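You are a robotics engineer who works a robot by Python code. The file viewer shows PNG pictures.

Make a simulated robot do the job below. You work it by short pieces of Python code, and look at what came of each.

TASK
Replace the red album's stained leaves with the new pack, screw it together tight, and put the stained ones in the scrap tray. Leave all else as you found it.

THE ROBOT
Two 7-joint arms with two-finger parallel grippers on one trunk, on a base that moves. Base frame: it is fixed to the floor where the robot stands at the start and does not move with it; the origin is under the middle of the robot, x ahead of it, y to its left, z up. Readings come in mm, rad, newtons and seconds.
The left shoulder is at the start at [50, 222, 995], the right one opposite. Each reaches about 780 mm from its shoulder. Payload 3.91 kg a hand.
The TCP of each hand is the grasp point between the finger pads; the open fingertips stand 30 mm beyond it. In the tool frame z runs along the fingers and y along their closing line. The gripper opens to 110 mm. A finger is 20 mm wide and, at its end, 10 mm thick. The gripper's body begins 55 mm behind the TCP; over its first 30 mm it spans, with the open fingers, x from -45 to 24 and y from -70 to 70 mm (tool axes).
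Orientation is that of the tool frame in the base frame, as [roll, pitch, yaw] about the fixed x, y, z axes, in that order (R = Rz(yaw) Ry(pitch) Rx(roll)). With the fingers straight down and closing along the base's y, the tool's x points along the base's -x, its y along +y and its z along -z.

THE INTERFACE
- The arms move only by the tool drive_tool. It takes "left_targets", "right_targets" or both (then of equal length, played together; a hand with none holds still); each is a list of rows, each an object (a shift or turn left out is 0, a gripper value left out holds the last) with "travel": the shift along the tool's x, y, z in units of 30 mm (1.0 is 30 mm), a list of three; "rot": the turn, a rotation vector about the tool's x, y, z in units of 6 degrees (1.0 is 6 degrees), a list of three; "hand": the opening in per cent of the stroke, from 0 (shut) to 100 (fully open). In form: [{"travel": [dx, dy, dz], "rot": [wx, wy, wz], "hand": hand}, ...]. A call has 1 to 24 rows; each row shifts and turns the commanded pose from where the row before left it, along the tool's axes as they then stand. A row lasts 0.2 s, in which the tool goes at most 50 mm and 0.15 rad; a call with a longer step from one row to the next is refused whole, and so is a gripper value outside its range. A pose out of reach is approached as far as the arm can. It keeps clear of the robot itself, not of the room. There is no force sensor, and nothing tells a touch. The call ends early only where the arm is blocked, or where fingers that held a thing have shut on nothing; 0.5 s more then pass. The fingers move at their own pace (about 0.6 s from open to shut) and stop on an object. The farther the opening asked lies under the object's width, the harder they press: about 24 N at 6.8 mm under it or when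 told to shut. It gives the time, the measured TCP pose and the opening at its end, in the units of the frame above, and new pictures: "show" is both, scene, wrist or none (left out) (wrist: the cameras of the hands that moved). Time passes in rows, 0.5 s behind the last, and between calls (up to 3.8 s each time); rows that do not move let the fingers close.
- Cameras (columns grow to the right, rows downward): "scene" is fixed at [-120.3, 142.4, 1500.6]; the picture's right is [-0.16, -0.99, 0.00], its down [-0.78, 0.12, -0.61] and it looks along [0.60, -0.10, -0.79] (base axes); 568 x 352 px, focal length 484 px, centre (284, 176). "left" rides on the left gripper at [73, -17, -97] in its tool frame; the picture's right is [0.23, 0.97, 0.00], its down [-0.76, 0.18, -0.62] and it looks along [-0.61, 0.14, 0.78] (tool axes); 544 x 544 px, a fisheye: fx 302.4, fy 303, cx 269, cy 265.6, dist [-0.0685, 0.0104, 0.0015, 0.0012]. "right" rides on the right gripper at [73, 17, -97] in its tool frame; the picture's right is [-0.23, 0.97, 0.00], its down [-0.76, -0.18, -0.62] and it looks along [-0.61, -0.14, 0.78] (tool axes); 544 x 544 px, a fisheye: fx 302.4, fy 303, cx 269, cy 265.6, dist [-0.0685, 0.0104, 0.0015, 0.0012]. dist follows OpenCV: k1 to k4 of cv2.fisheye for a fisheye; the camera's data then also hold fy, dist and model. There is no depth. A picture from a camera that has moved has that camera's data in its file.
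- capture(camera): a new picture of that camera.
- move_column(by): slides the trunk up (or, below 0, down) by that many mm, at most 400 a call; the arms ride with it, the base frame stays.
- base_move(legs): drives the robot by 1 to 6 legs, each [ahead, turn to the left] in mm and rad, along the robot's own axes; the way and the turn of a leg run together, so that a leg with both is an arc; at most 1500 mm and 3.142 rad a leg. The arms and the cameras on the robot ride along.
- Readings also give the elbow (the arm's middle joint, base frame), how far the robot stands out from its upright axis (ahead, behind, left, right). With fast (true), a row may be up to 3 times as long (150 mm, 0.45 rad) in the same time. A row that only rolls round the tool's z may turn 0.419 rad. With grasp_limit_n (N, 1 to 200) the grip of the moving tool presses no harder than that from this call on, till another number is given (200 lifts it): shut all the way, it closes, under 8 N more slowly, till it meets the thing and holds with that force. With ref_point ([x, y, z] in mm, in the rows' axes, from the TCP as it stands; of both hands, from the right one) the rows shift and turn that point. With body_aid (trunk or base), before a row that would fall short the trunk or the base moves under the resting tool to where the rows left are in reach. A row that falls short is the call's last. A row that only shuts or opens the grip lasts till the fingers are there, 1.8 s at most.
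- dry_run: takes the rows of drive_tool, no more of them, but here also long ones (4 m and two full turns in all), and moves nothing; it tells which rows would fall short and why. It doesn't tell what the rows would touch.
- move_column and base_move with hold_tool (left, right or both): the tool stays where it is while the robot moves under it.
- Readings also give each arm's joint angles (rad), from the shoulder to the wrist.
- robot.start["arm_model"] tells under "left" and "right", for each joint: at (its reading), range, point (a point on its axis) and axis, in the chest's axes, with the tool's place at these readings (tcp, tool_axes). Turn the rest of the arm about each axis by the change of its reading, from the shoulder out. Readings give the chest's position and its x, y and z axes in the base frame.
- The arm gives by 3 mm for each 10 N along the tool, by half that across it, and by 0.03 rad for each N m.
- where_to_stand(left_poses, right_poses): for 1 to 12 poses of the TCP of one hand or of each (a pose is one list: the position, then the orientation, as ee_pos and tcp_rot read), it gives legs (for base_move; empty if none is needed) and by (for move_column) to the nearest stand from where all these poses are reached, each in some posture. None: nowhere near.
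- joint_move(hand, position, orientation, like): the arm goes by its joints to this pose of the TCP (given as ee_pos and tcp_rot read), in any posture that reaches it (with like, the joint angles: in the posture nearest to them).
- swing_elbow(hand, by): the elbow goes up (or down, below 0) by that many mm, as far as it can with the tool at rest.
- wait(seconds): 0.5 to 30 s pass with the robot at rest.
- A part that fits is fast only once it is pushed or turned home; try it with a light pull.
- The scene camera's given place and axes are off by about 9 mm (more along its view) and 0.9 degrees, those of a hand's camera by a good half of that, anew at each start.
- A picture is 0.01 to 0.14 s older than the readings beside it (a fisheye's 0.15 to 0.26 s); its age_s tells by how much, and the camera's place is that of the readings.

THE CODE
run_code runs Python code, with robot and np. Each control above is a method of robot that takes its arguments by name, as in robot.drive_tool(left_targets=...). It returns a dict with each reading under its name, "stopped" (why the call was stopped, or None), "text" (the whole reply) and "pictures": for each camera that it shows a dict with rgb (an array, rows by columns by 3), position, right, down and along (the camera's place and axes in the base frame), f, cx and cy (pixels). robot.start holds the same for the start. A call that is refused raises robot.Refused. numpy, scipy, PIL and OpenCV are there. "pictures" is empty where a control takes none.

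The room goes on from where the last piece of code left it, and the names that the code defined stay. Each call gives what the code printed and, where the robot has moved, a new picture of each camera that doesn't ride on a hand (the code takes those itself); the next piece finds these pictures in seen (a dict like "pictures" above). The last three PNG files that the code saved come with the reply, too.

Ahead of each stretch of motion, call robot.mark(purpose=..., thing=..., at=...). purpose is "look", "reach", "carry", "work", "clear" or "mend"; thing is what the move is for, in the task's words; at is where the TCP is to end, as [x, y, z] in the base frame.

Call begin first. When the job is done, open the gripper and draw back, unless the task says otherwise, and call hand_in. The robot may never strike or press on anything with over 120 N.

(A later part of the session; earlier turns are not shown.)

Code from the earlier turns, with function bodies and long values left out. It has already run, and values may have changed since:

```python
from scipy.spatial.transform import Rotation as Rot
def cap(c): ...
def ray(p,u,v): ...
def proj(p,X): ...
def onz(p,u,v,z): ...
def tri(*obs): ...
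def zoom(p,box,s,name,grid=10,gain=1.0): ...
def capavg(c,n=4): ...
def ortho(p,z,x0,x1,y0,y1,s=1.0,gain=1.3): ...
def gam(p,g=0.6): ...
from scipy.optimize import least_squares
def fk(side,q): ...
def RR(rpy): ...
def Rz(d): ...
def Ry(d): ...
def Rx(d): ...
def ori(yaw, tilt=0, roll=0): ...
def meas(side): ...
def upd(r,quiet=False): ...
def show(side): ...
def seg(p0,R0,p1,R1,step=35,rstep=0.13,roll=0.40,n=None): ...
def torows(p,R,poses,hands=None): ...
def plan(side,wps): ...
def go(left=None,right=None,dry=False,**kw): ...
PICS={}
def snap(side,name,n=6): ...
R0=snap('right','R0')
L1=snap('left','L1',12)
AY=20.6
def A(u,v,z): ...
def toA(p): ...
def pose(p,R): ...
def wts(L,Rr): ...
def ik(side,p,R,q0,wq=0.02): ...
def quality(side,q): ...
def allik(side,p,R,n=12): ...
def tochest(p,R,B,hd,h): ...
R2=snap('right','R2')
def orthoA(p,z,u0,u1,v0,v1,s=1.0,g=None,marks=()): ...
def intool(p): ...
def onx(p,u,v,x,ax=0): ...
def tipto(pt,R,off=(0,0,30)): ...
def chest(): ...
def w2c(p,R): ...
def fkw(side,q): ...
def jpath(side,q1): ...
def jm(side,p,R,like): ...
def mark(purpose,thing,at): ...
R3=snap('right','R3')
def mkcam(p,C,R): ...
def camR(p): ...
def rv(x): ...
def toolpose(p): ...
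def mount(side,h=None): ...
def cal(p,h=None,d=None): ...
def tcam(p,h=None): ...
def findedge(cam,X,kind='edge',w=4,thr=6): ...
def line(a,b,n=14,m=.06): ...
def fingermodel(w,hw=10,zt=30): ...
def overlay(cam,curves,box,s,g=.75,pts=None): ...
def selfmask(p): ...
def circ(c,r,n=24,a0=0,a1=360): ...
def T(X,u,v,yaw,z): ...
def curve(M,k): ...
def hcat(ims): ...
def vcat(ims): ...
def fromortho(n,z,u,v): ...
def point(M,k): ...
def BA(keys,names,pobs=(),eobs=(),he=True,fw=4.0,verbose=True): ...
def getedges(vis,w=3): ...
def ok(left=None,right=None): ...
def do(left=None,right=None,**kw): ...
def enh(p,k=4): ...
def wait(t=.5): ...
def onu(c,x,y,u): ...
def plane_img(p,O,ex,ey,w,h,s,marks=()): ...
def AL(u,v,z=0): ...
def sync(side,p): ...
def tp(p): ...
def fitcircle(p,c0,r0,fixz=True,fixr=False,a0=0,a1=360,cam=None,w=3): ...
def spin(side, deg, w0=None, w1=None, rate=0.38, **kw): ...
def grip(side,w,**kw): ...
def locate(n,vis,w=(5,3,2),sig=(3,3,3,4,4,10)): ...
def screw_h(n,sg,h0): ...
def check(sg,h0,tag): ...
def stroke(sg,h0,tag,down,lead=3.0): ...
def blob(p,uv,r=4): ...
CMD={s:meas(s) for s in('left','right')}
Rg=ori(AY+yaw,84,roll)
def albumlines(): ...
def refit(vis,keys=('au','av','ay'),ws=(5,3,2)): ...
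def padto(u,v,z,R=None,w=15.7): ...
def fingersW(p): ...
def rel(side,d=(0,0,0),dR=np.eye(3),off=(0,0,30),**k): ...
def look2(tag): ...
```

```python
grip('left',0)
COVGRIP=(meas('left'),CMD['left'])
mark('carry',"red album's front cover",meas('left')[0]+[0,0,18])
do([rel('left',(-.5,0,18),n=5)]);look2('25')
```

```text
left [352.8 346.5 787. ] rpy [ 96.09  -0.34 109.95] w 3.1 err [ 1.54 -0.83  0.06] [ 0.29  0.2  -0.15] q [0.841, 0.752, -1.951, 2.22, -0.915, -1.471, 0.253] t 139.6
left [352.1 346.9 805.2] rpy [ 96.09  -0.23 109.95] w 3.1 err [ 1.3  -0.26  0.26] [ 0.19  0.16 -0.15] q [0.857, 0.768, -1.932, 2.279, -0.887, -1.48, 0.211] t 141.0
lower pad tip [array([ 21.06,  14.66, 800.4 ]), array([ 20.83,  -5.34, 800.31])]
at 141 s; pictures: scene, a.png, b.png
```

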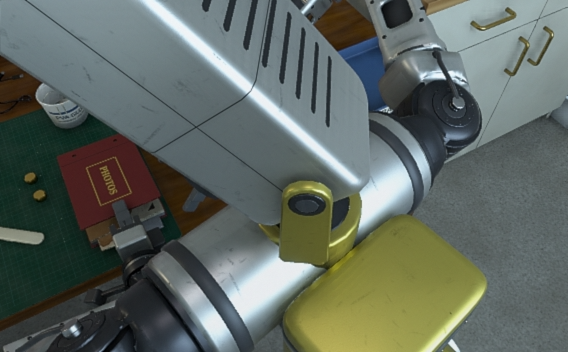

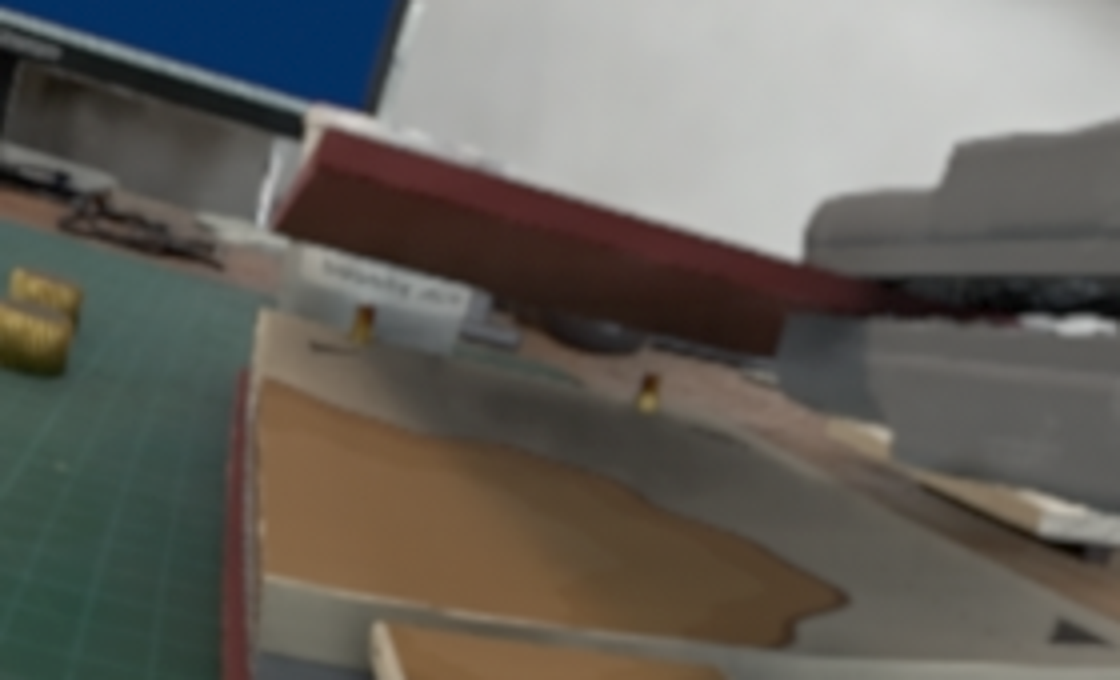

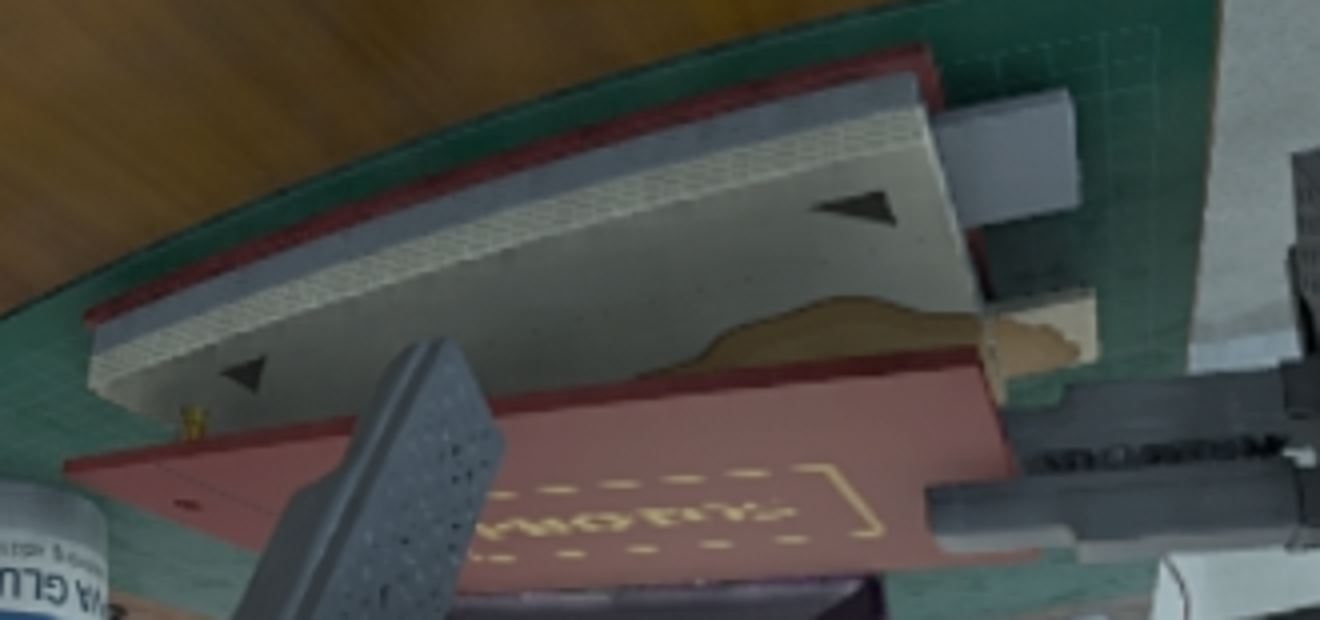

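```python
RP=ori(AY-15,90,90)
CMD['left']=toolpose(PICS['L25']);CMD['right']=toolpose(PICS['R25'])
wl=[dict(p=tipto(A(25,70,825),ori(AY-4,88,90)),R=ori(AY-4,88,90),step=25),dict(p=tipto(A(60,225,838),RP),R=RP,step=30)]
mark('carry',"red album's front cover",wl[-1]['p']);do(wl)
wr=[dict(p=A(12,30,850),R=ori(AY,20),w=64)]
mark('reach','stained leaves',wr[-1]['p']);do(None,wr);wait()
L26=snap('left','L26');R26=snap('right','R26')
overlay(cal(R26),[],(100,0,480,330),3).save('a.png');overlay(cal(L26),[],(60,0,400,330),3).rotate(90,expand=True).save('b.png')
```

```text
left [308.2 572.9 838.9] rpy [89.9   0.06 95.8 ] w 3.1 err [ 0.06 -0.6   0.9 ] [-0.05 -0.11  0.2 ] q [1.121, 1.428, -1.901, 1.916, -1.705, -0.707, 1.374] t 143.7
right [362.  377.1 848.8] rpy [ 179.85   19.82 -159.17] w 64.4 err [ 0.32  0.1  -1.2 ] [0.07 0.21 0.28] q [1.73, -0.185, -1.82, 1.518, 1.415, -1.419, 1.946] t 146.8
at 147 s; pictures: scene, a.png, b.png
```

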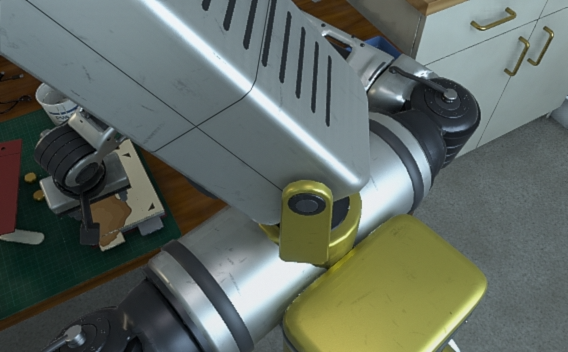

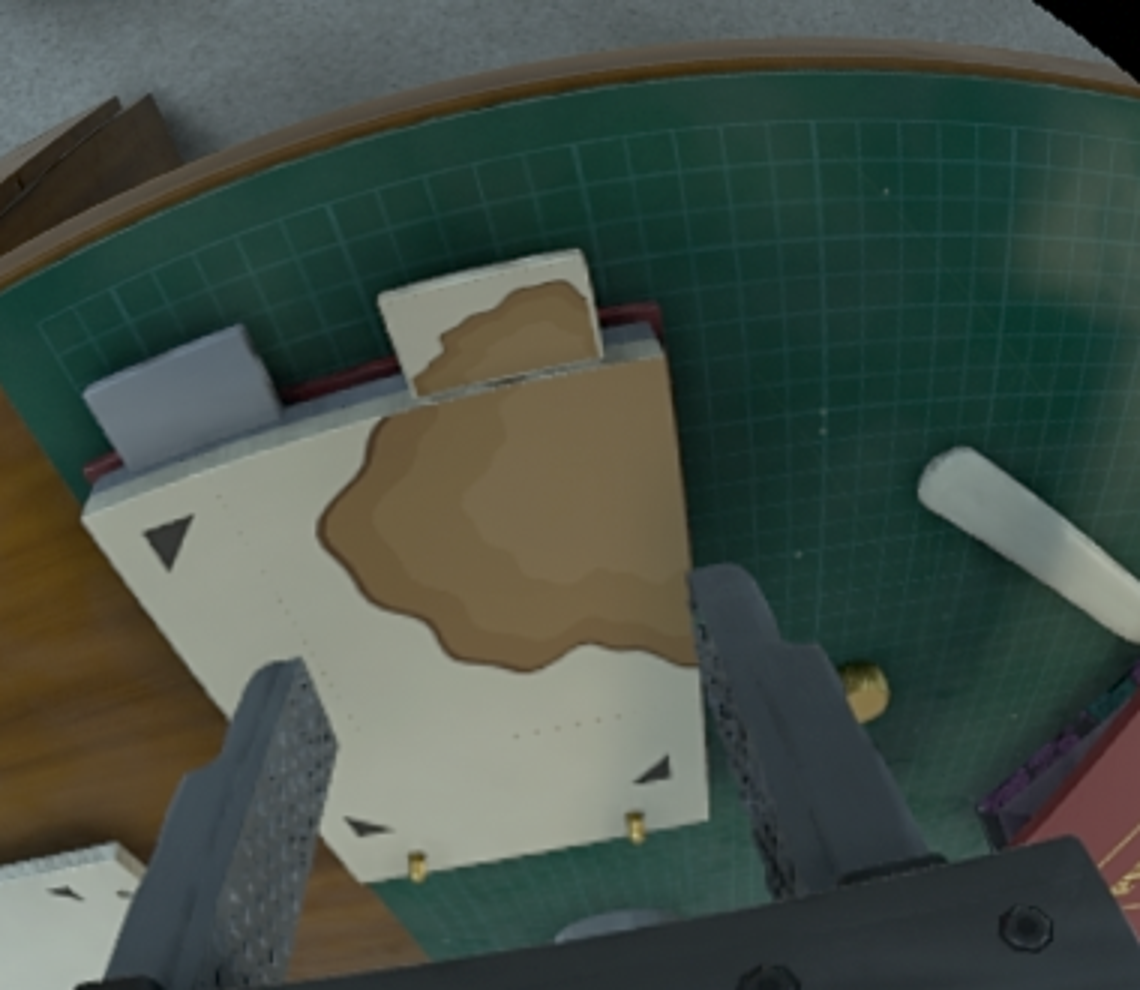

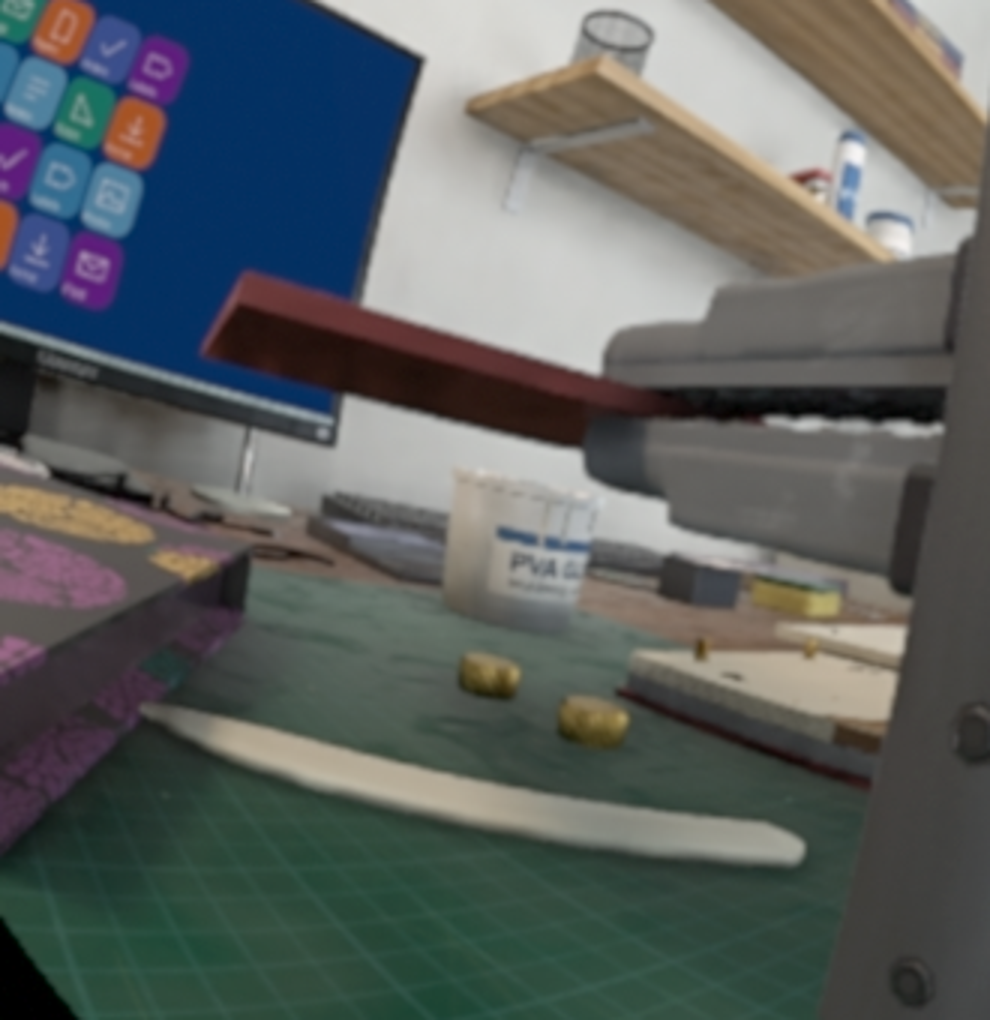

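```python
hcat([orthoA(gam(cal(R26),.8),763.4,-30,215,-75,85,4.4),orthoA(gam(cal(R26),.8),761.3,-30,40,-10,85,8)]).save('a.png')
orthoA(gam(cal(R2),.8),759.2,145,300,-375,-135,5).save('b.png')
```

```text
at 147 s; pictures: a.png, b.png
```

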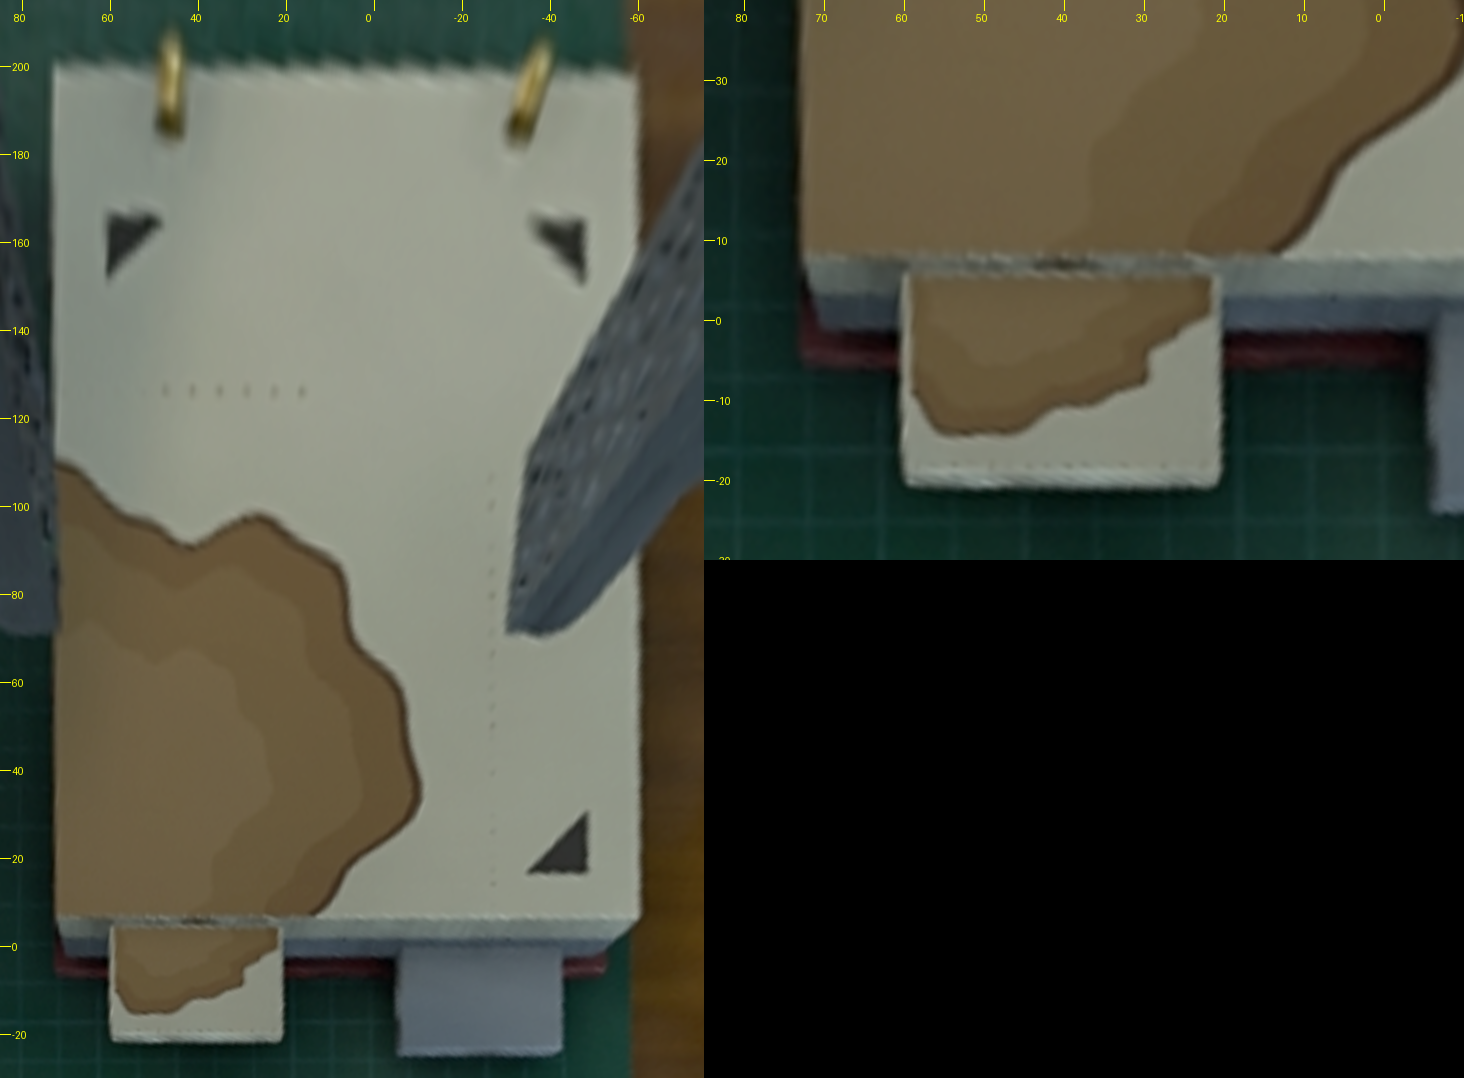

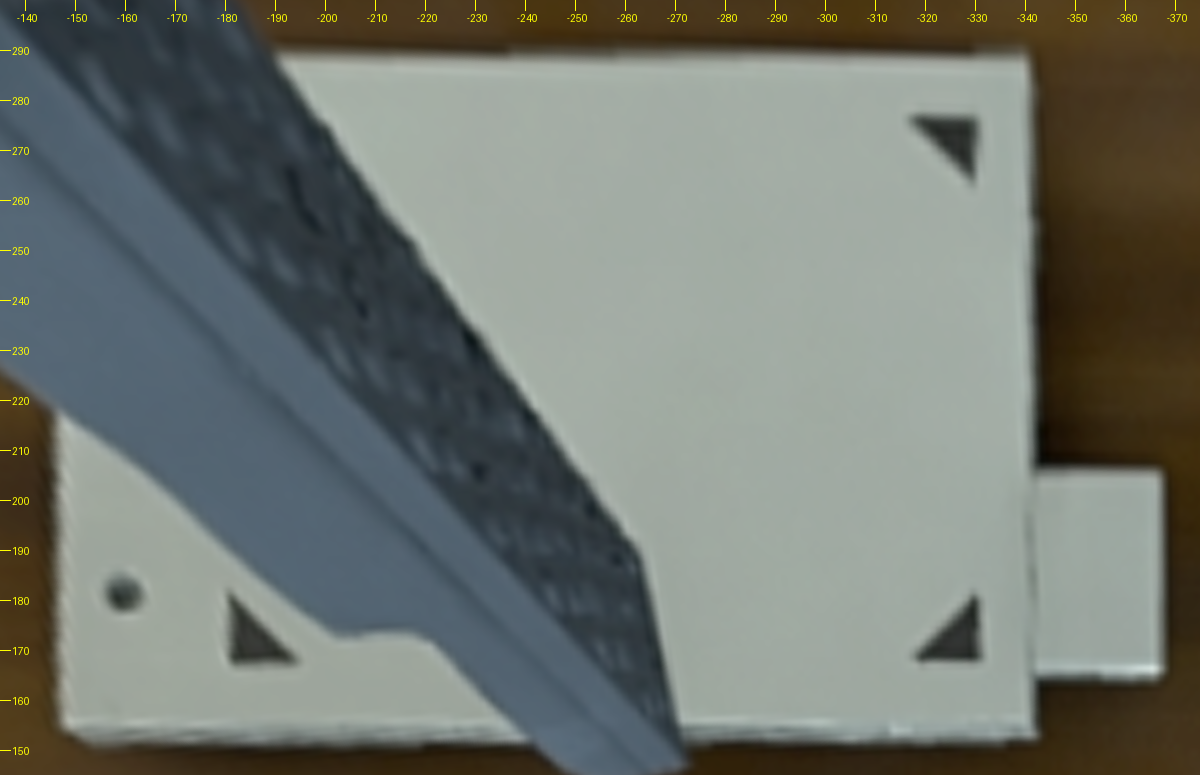

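```python
def packcurves():
    D={'L':line([0,67,0],[194,67,0],40,.02),'R':line([0,-67,0],[194,-67,0],40,.02),'F':line([194,-67,0],[194,67,0],20),
       'Nt':line([0,-67,0],[0,67,0],30,.02),'Nb':line([0,-67,-8],[0,10,-8],20,.02),'Nb2':line([0,58,-8],[0,67,-8],4,.1),
       'tb':line([-25,15,-6.5],[-25,55,-6.5],12,.1),'tL':line([-25,55,-1.5],[0,55,-1.5],8,.12),'tR':line([-25,15,-1.5],[0,15,-1.5],8,.12),
       'hL':circ([181,40,0],3.4,12),'hR':circ([181,-40,0],3.4,12)}
    for nm,u,su in(('n',10,1),('f',160,-1)):
        for sn,s in(('L',1),('R',-1)):
            P=[[u,55*s,0],[u+14*su,55*s,0],[u,41*s,0]]
            for i in range(3):D[nm+sn+str(i)]=line(P[i],P[(i+1)%3],6,.25)
    return D
PK=packcurves()
def fitrigid(p,model,keys,t0,R0,cam=None,ws=(6,3,2),sig=(5,5,5,20,20,20),thr=2.5):
    cam=cam or cal(p);mk=selfmask(p);x=np.zeros(6)
    ks=[k for k in model if k in keys.split() or (k[:2] in keys.split() and k[0] in'nf')]
    W=lambda x,X:X@(rv(x[3:]/1000)@R0).T+t0+x[:3]
    for w in ws:
        O=[]
        for k in ks:
            m,nn,okk=findedge(cam,W(x,model[k]),'ridge' if k[0]=='g' else 'edge',w,thr);mi=np.clip(m.round().astype(int),0,543);okk&=~mk[mi[:,1],mi[:,0]]
            O.append((model[k][okk],m[okk],nn[okk],k))
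        X,m,nn=[np.vstack([o[i] for o in O]) for i in range(3)]
        s=least_squares(lambda x:np.r_[((proj(cam,W(x,X))-m)*nn).sum(1),x/sig*.7],x,loss='soft_l1',f_scale=.4);x=s.x
    print('  res',' '.join(f'{o[3]}:{np.median(((proj(cam,W(x,o[0]))-o[1])*o[2]).sum(1)):.2f}' for o in O if len(o[0])),'med',np.median(abs(s.fun)).round(2))
    return t0+x[:3],rv(x[3:]/1000)@R0,[W(x,model[k]) for k in ks]
def pr(n,t,R): print(n,toA(t),'rpy',Rot.from_matrix(Rz(-AY)@R).as_euler('xyz',degrees=True))
t,R,Xs=fitrigid(R26,PK,'L R F Nt Nb Nb2 tb tL tR nR fL fR',A(5.7,5.5,763.4),Rz(AY));pr('stained',t,R)
CMD['right']=toolpose(R26)
mark('reach','stained leaves',A(-7.5,40.3,780))
do(None,[dict(p=A(-9,40.3,803),R=ori(AY),w=56,n=4),dict(p=A(-9,40.3,780.5),n=3)]);wait()
R27=snap('right','R27');pr('tool',*toolpose(R27))
t,R,Xs=fitrigid(R27,PK,'L R Nt Nb Nb2 tb tL tR nR',t,R);pr('stained',t,R)
overlay(cal(R27),Xs,(20,130,420,340),3).save('a.png')
```

```text
res L:0.06 R:-0.00 F:-0.09 Nt:0.25 Nb:-0.18 Nb2:-0.36 tb:0.65 tL:-0.06 tR:-0.15 nR0:0.00 nR1:-0.67 nR2:0.31 fL0:0.36 fL1:-0.23 fL2:-0.06 fR0:-0.03 fR1:0.24 fR2:-0.04 med 0.17
stained [  7.13   5.54 762.31] rpy [ 0.48 -0.04  0.23]
right [337.8 380.9 780.8] rpy [ 179.97   -0.11 -159.45] w 56.2 err [-0.6   1.64  0.3 ] [-0.01  0.12 -0.05] q [1.515, -0.201, -1.817, 1.304, 1.58, -1.326, 1.728] t 149.2
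tool [ -8.98  41.98 780.24] rpy [179.96  -0.09 179.99]
  res L:-0.41 R:0.01 Nt:0.05 Nb:-0.10 Nb2:0.09 tb:0.13 tL:-0.09 tR:0.07 nR0:0.00 nR2:0.16 med 0.13
stained [  6.83   5.3  761.77] rpy [ 0.82 -2.24  0.26]
at 150 s; pictures: scene, a.png
```

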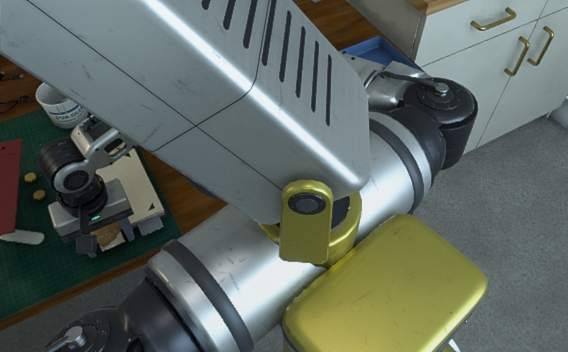

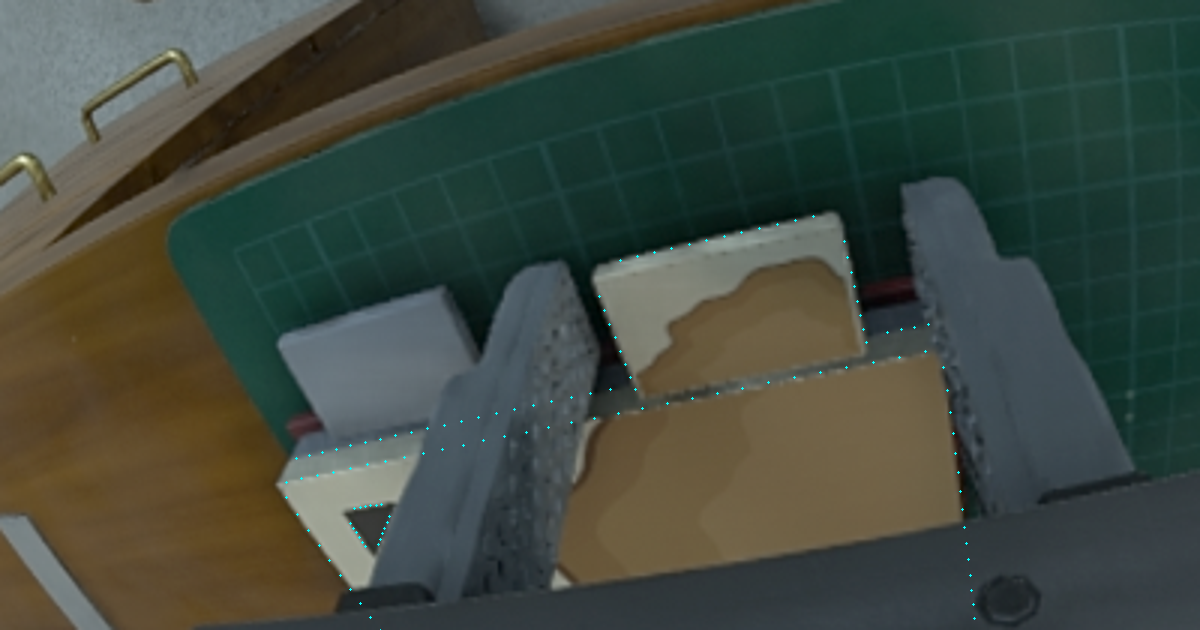

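```python
do(None,[rel('right',(2.3,-1.6,0),Rz(.25),n=1)]);grip('right',0);wait()
R28=snap('right','R28',10);L28=snap('left','L28');pr('tool',*toolpose(R28))
mark('carry','stained leaves',A(-7,40,786))
do(None,[rel('right',(0,0,6),n=3)]);wait()
R29=snap('right','R29');L29=snap('left','L29');pr('tool',*toolpose(R29))
vcat([overlay(cal(p),[],(20,160,420,340),3) for p in(R28,R29)]).save('a.png')
hcat([overlay(cal(p),[],(125,195,205,305),6).rotate(90,expand=True) for p in(L28,L29)]).save('b.png')
```

```text
right [339.1 381.6 780.7] rpy [ 179.97   -0.11 -159.45] w 56.2 err [-2.01  3.03  0.2 ] [-0.01  0.12 -0.3 ] q [1.515, -0.194, -1.817, 1.302, 1.58, -1.326, 1.723] t 150.2
right [339.1 381.6 780.7] rpy [ 179.97   -0.11 -159.45] w 39.5 err [-2.01  3.03  0.2 ] [-0.01  0.12 -0.3 ] q [1.515, -0.194, -1.817, 1.302, 1.58, -1.328, 1.723] t 151.0
tool [ -7.62  41.26 780.07] rpy [179.92  -0.11 179.96]
right [339.7 379.8 786.5] rpy [ 179.91   -0.46 -159.45] w 39.5 err [-1.41  1.23  0.  ] [-0.08  0.46 -0.3 ] q [1.522, -0.19, -1.805, 1.309, 1.588, -1.337, 1.723] t 152.5
tool [ -7.55  40.6  786.6 ] rpy [ 179.83   -0.44 -180.  ]
at 153 s; pictures: scene, a.png, b.png
```

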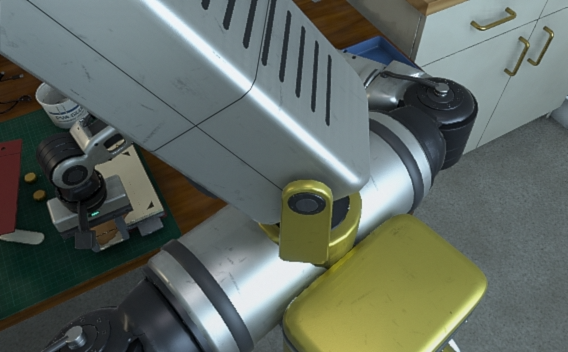

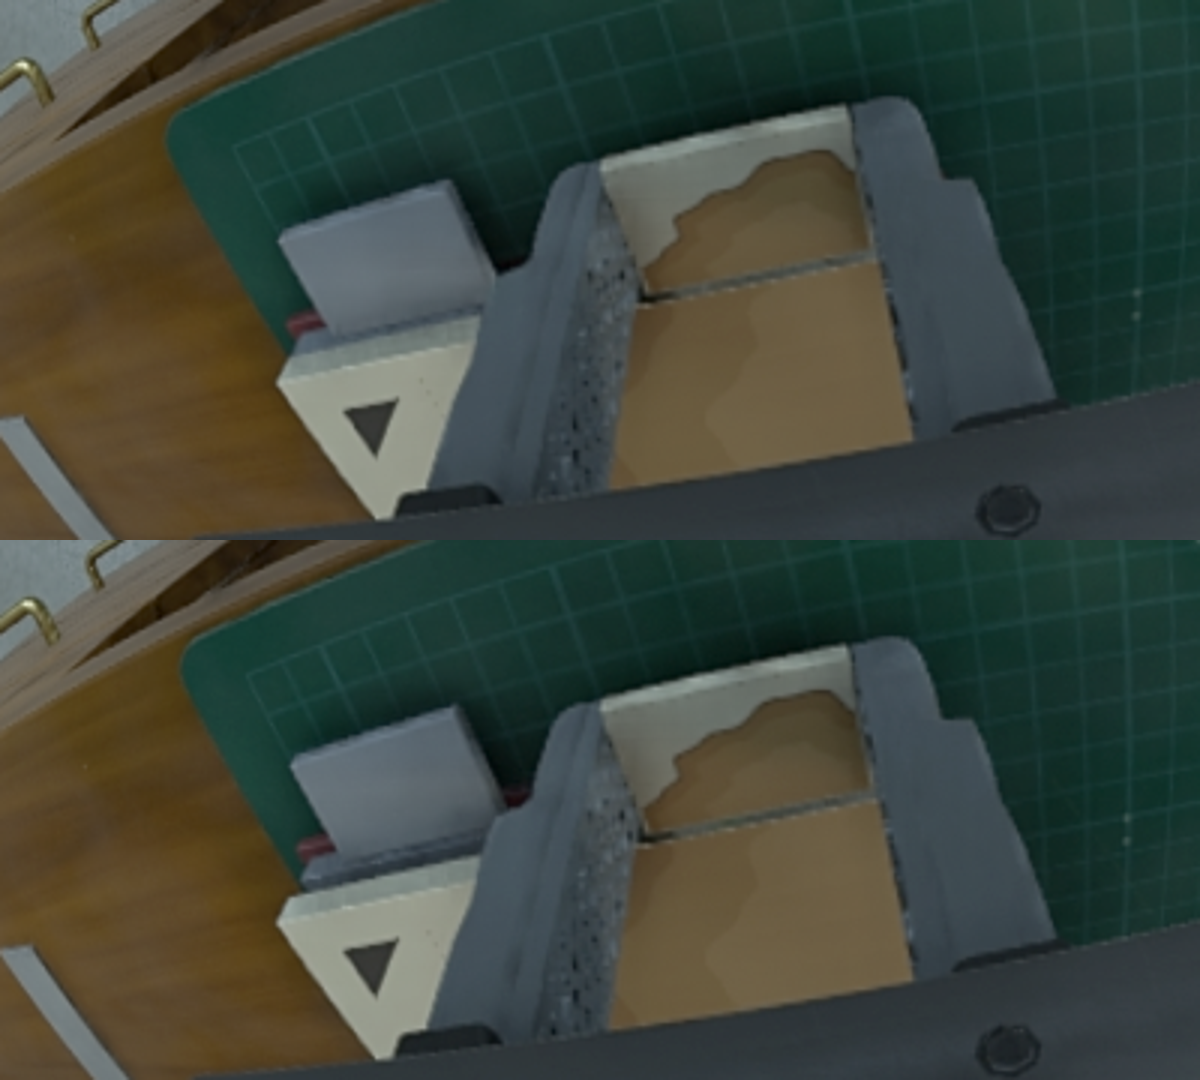

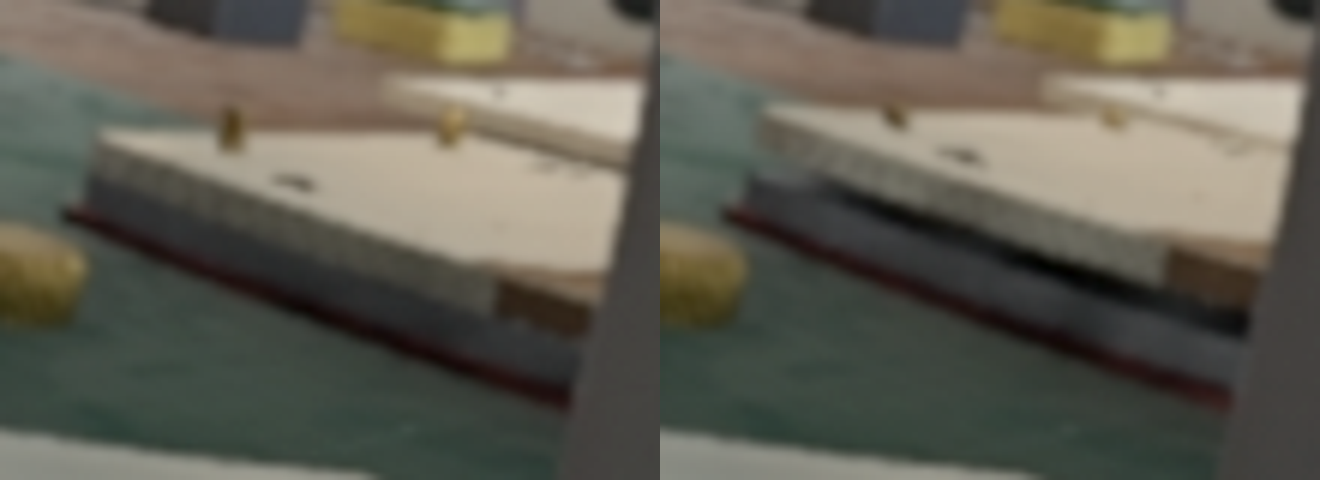

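```python
do(None,[rel('right',(0,0,20),n=5)]);wait()
R30=snap('right','R30');L30=snap('left','L30');pr('tool',*toolpose(R30))
vcat([overlay(cal(R30),[],(20,130,420,340),3),overlay(cal(L30),[],(125,195,215,305),5).rotate(90,expand=True)]).save('a.png')
print('rim NL',[toA(x) if i==0 else x for i,x in enumerate(tri((cal(R0),486,219),(cal(R2),233,61)))])
print('rim FL',[toA(x) if i==0 else x for i,x in enumerate(tri((cal(R0),493,298),(cal(R2),245,238)))])
print('strip',[toA(x) if i==0 else x for i,x in enumerate(tri((cal(R3),178.5,136),(cal(R2),403.5,151),(cal(L1),48,217.5)))])
vcat([orthoA(gam(cal(R2),.7),z,0,260,-740,-380,2) for z in(743,775)]).save('b.png')
```

```text
right [340.  379.5 806.7] rpy [ 179.91   -0.23 -159.4 ] w 39.5 err [-1.11  0.93  0.2 ] [ 0.    0.25 -0.25] q [1.557, -0.182, -1.77, 1.328, 1.607, -1.374, 1.728] t 154.3
tool [ -7.19  39.87 806.51] rpy [179.89  -0.11 179.92]
rim NL [array([  17.82, -417.07,  776.36]), [2.27, 2.27]]
rim FL [array([ 209.75, -414.85,  774.12]), [1.45, 1.45]]
strip [array([ 110.45, -230.12,  742.26]), [0.96, 0.95, 1.03]]
at 155 s; pictures: scene, a.png, b.png
```

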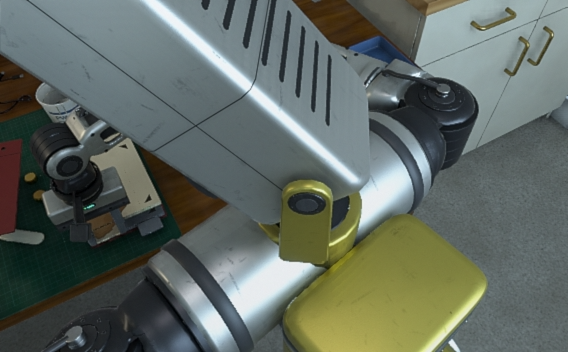

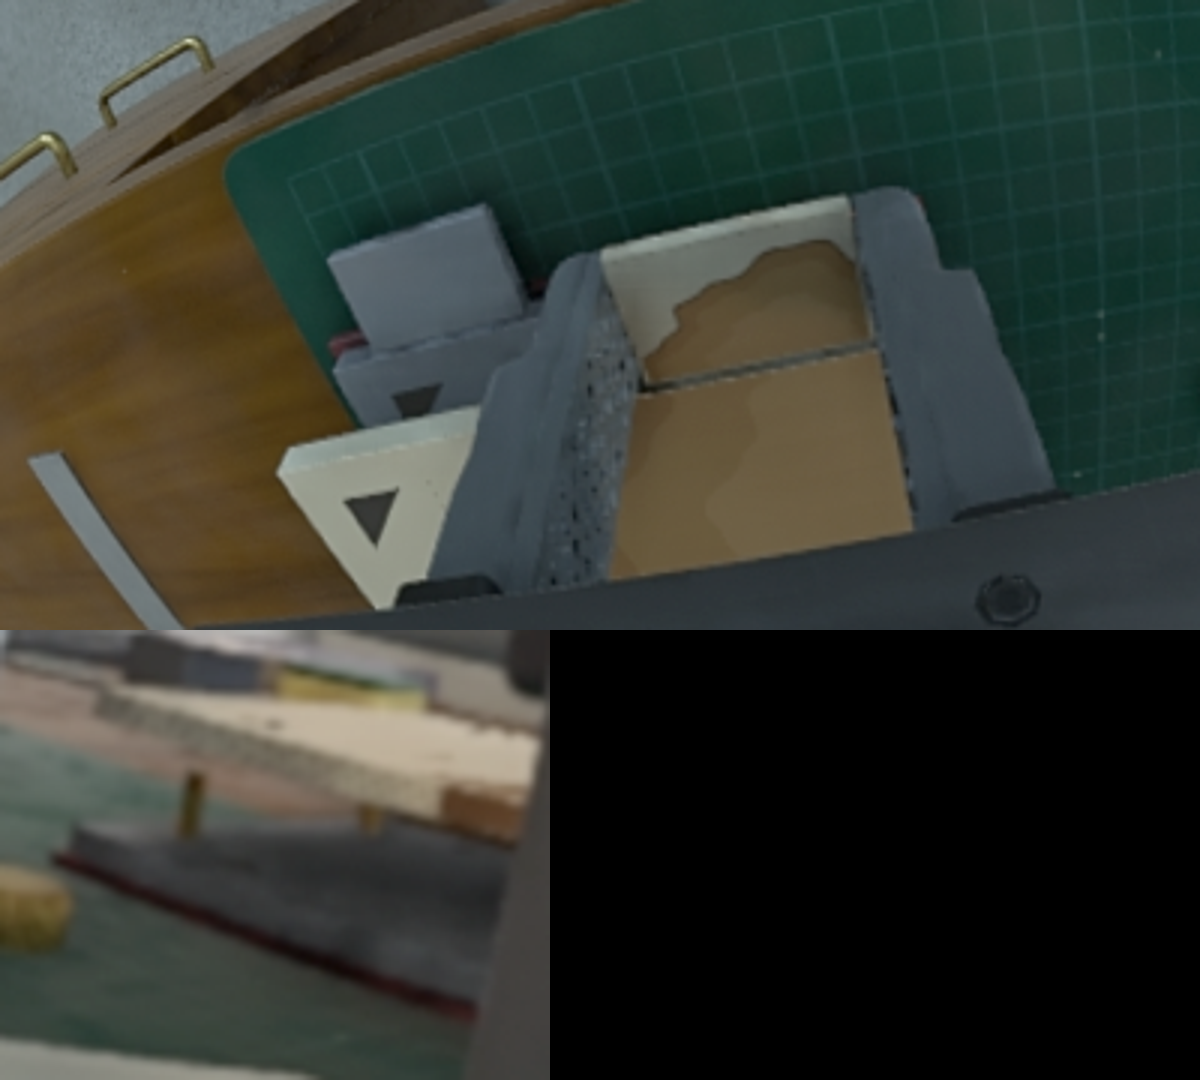

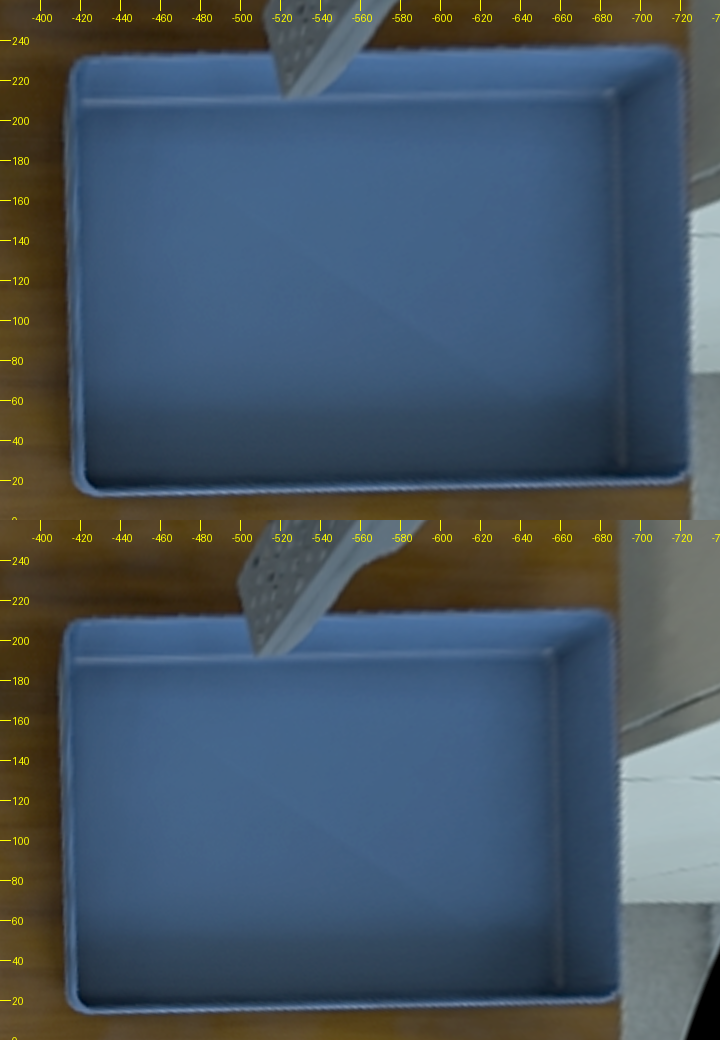

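```python
CMD['right']=toolpose(R30);RT=ori(AY-89.2,-1.5)
mark('carry','stained leaves',A(149.5,-455,775.5))
do(None,[dict(p=A(0,10,822),R=ori(AY-5),n=2),dict(p=A(140,-430,826),R=ori(AY-84),step=34),dict(p=A(149.5,-455,818),R=RT,n=2)]);wait()
R31=snap('right','R31');L31=snap('left','L31',10);S31=snap('scene','S31');pr('tool',*toolpose(R31))
tray=[line(A(*a,z),A(*b,z),20) for z in(743,775) for a,b in(((17,-417),(211,-414)),((211,-414),(214,-686)),((17,-417),(21,-689)))]
overlay(cal(R31),tray,(0,40,544,350),2).save('a.png');zoom(gam(S31,.75),(10,110,200,270),6,'b.png')
```

```text
right [662.4 -27.2 820. ] rpy [179.51  -1.49 111.61] w 39.5 err [1.37 1.41 2.  ] [ 0.17 -0.46  0.2 ] q [1.714, 1.257, -1.902, 1.735, 1.6, -1.349, 2.238] t 159.0
tool [ 151.54 -453.85  820.16] rpy [179.81  -1.37  91.05]
at 159 s; pictures: scene, a.png, b.png
```

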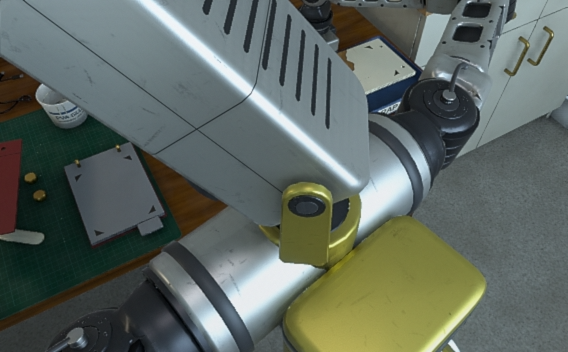

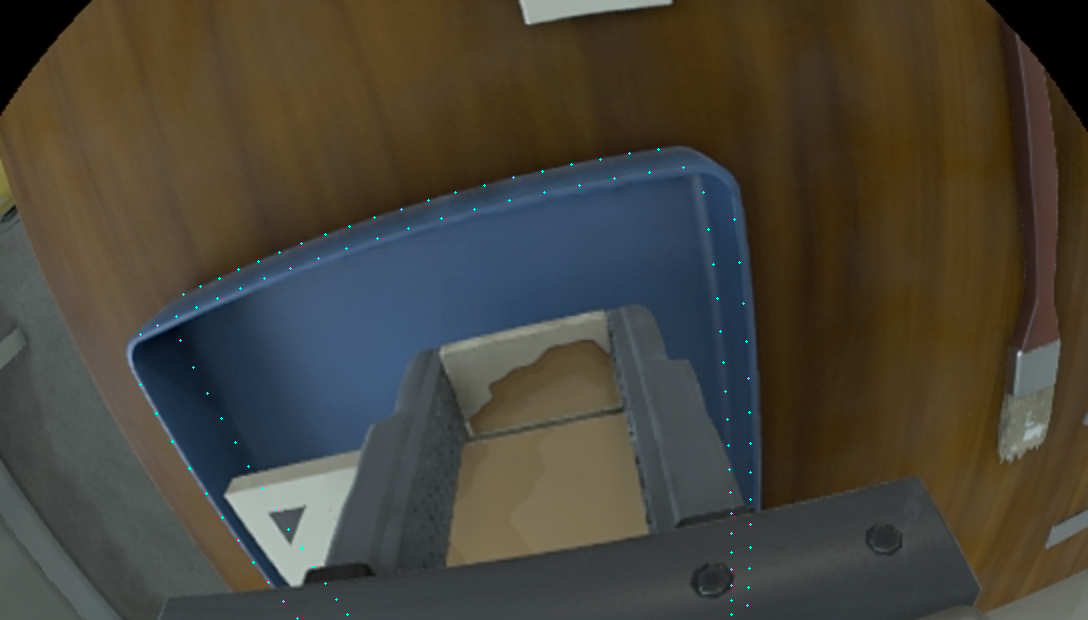

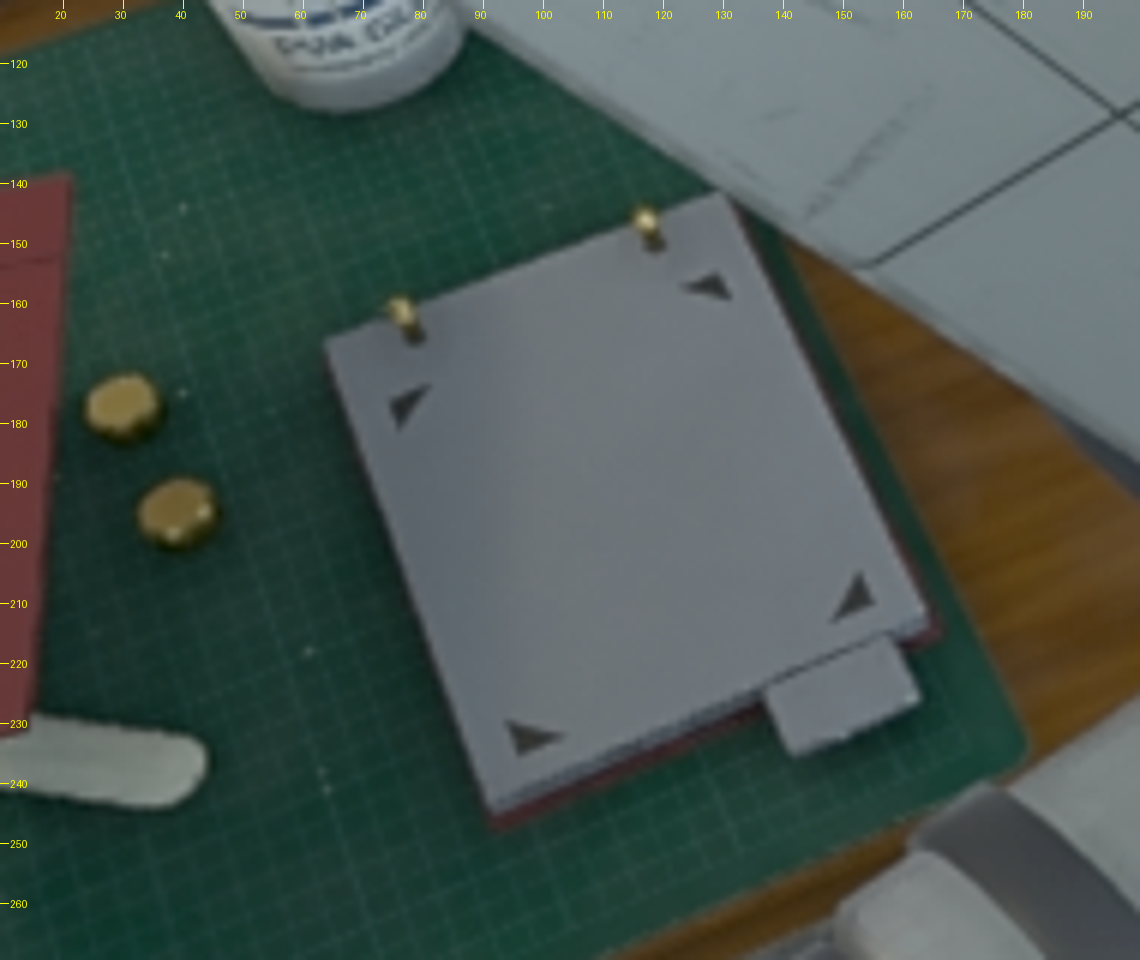

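```python
CMD['right']=toolpose(R31)
do(None,[dict(p=A(149.5,-455,785),n=3),dict(p=A(149.5,-455,775.5),n=3)]);grip('right',56);wait()
R32=snap('right','R32')
mark('reach','new pack',A(187.6,-352,835))
do(None,[dict(d=[0,0,42],n=2),dict(p=A(170,-410,845),R=ori(AY),rstep=.148),dict(p=A(187.6,-350,835),R=ori(AY+90.3,18),rstep=.148)]);wait()
R33=snap('right','R33');pr('tool',*toolpose(R33))
t,R,Xs=fitrigid(R33,PK,'L R F Nt Nb Nb2 tb tL tR nR nL fL fR hL hR',A(222.5,-340.6,759.2),Rz(AY+90.3));pr('new',t,R)
overlay(cal(R33),Xs,(50,30,450,340),3).save('a.png');overlay(cal(R32),[],(0,40,544,350),2).save('b.png')
```

```text
right [659.7 -30.2 774.1] rpy [179.91  -1.32 111.67] w 39.5 err [-1.33 -1.59 -1.4 ] [-0.08  0.07  0.02] q [1.611, 1.232, -1.929, 1.705, 1.559, -1.237, 2.241] t 160.9
right [659.8 -30.2 774.1] rpy [179.91  -1.38 111.67] w 56.5 err [-1.23 -1.59 -1.4 ] [-0.03  0.1   0.02] q [1.611, 1.232, -1.927, 1.703, 1.559, -1.236, 2.241] t 161.5
right [659.6  82.1 835.2] rpy [179.85  18.16 -69.16] w 56.5 err [-0.15 -0.98  0.2 ] [ 0.1   0.19 -0.01] q [1.571, 1.066, -1.717, 1.581, 1.822, -1.22, -0.902] t 167.3
tool [ 186.67 -350.19  834.26] rpy [179.9   18.19 -89.88]
  res L:0.10 R:-0.02 F:-0.06 Nt:0.14 Nb:-0.08 Nb2:-0.27 tb:0.52 tL:0.02 tR:0.26 hL:0.01 hR:0.10 nL0:-0.41 nL1:0.89 nL2:-0.34 nR0:-0.18 nR1:-0.51 nR2:0.21 fL0:0.23 fL1:-0.21 fL2:-0.10 fR0:0.10 fR1:0.18 fR2:0.09 med 0.16
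new [ 221.05 -340.18  758.92] rpy [ 0.55  0.06 90.25]
at 168 s; pictures: scene, a.png, b.png
```

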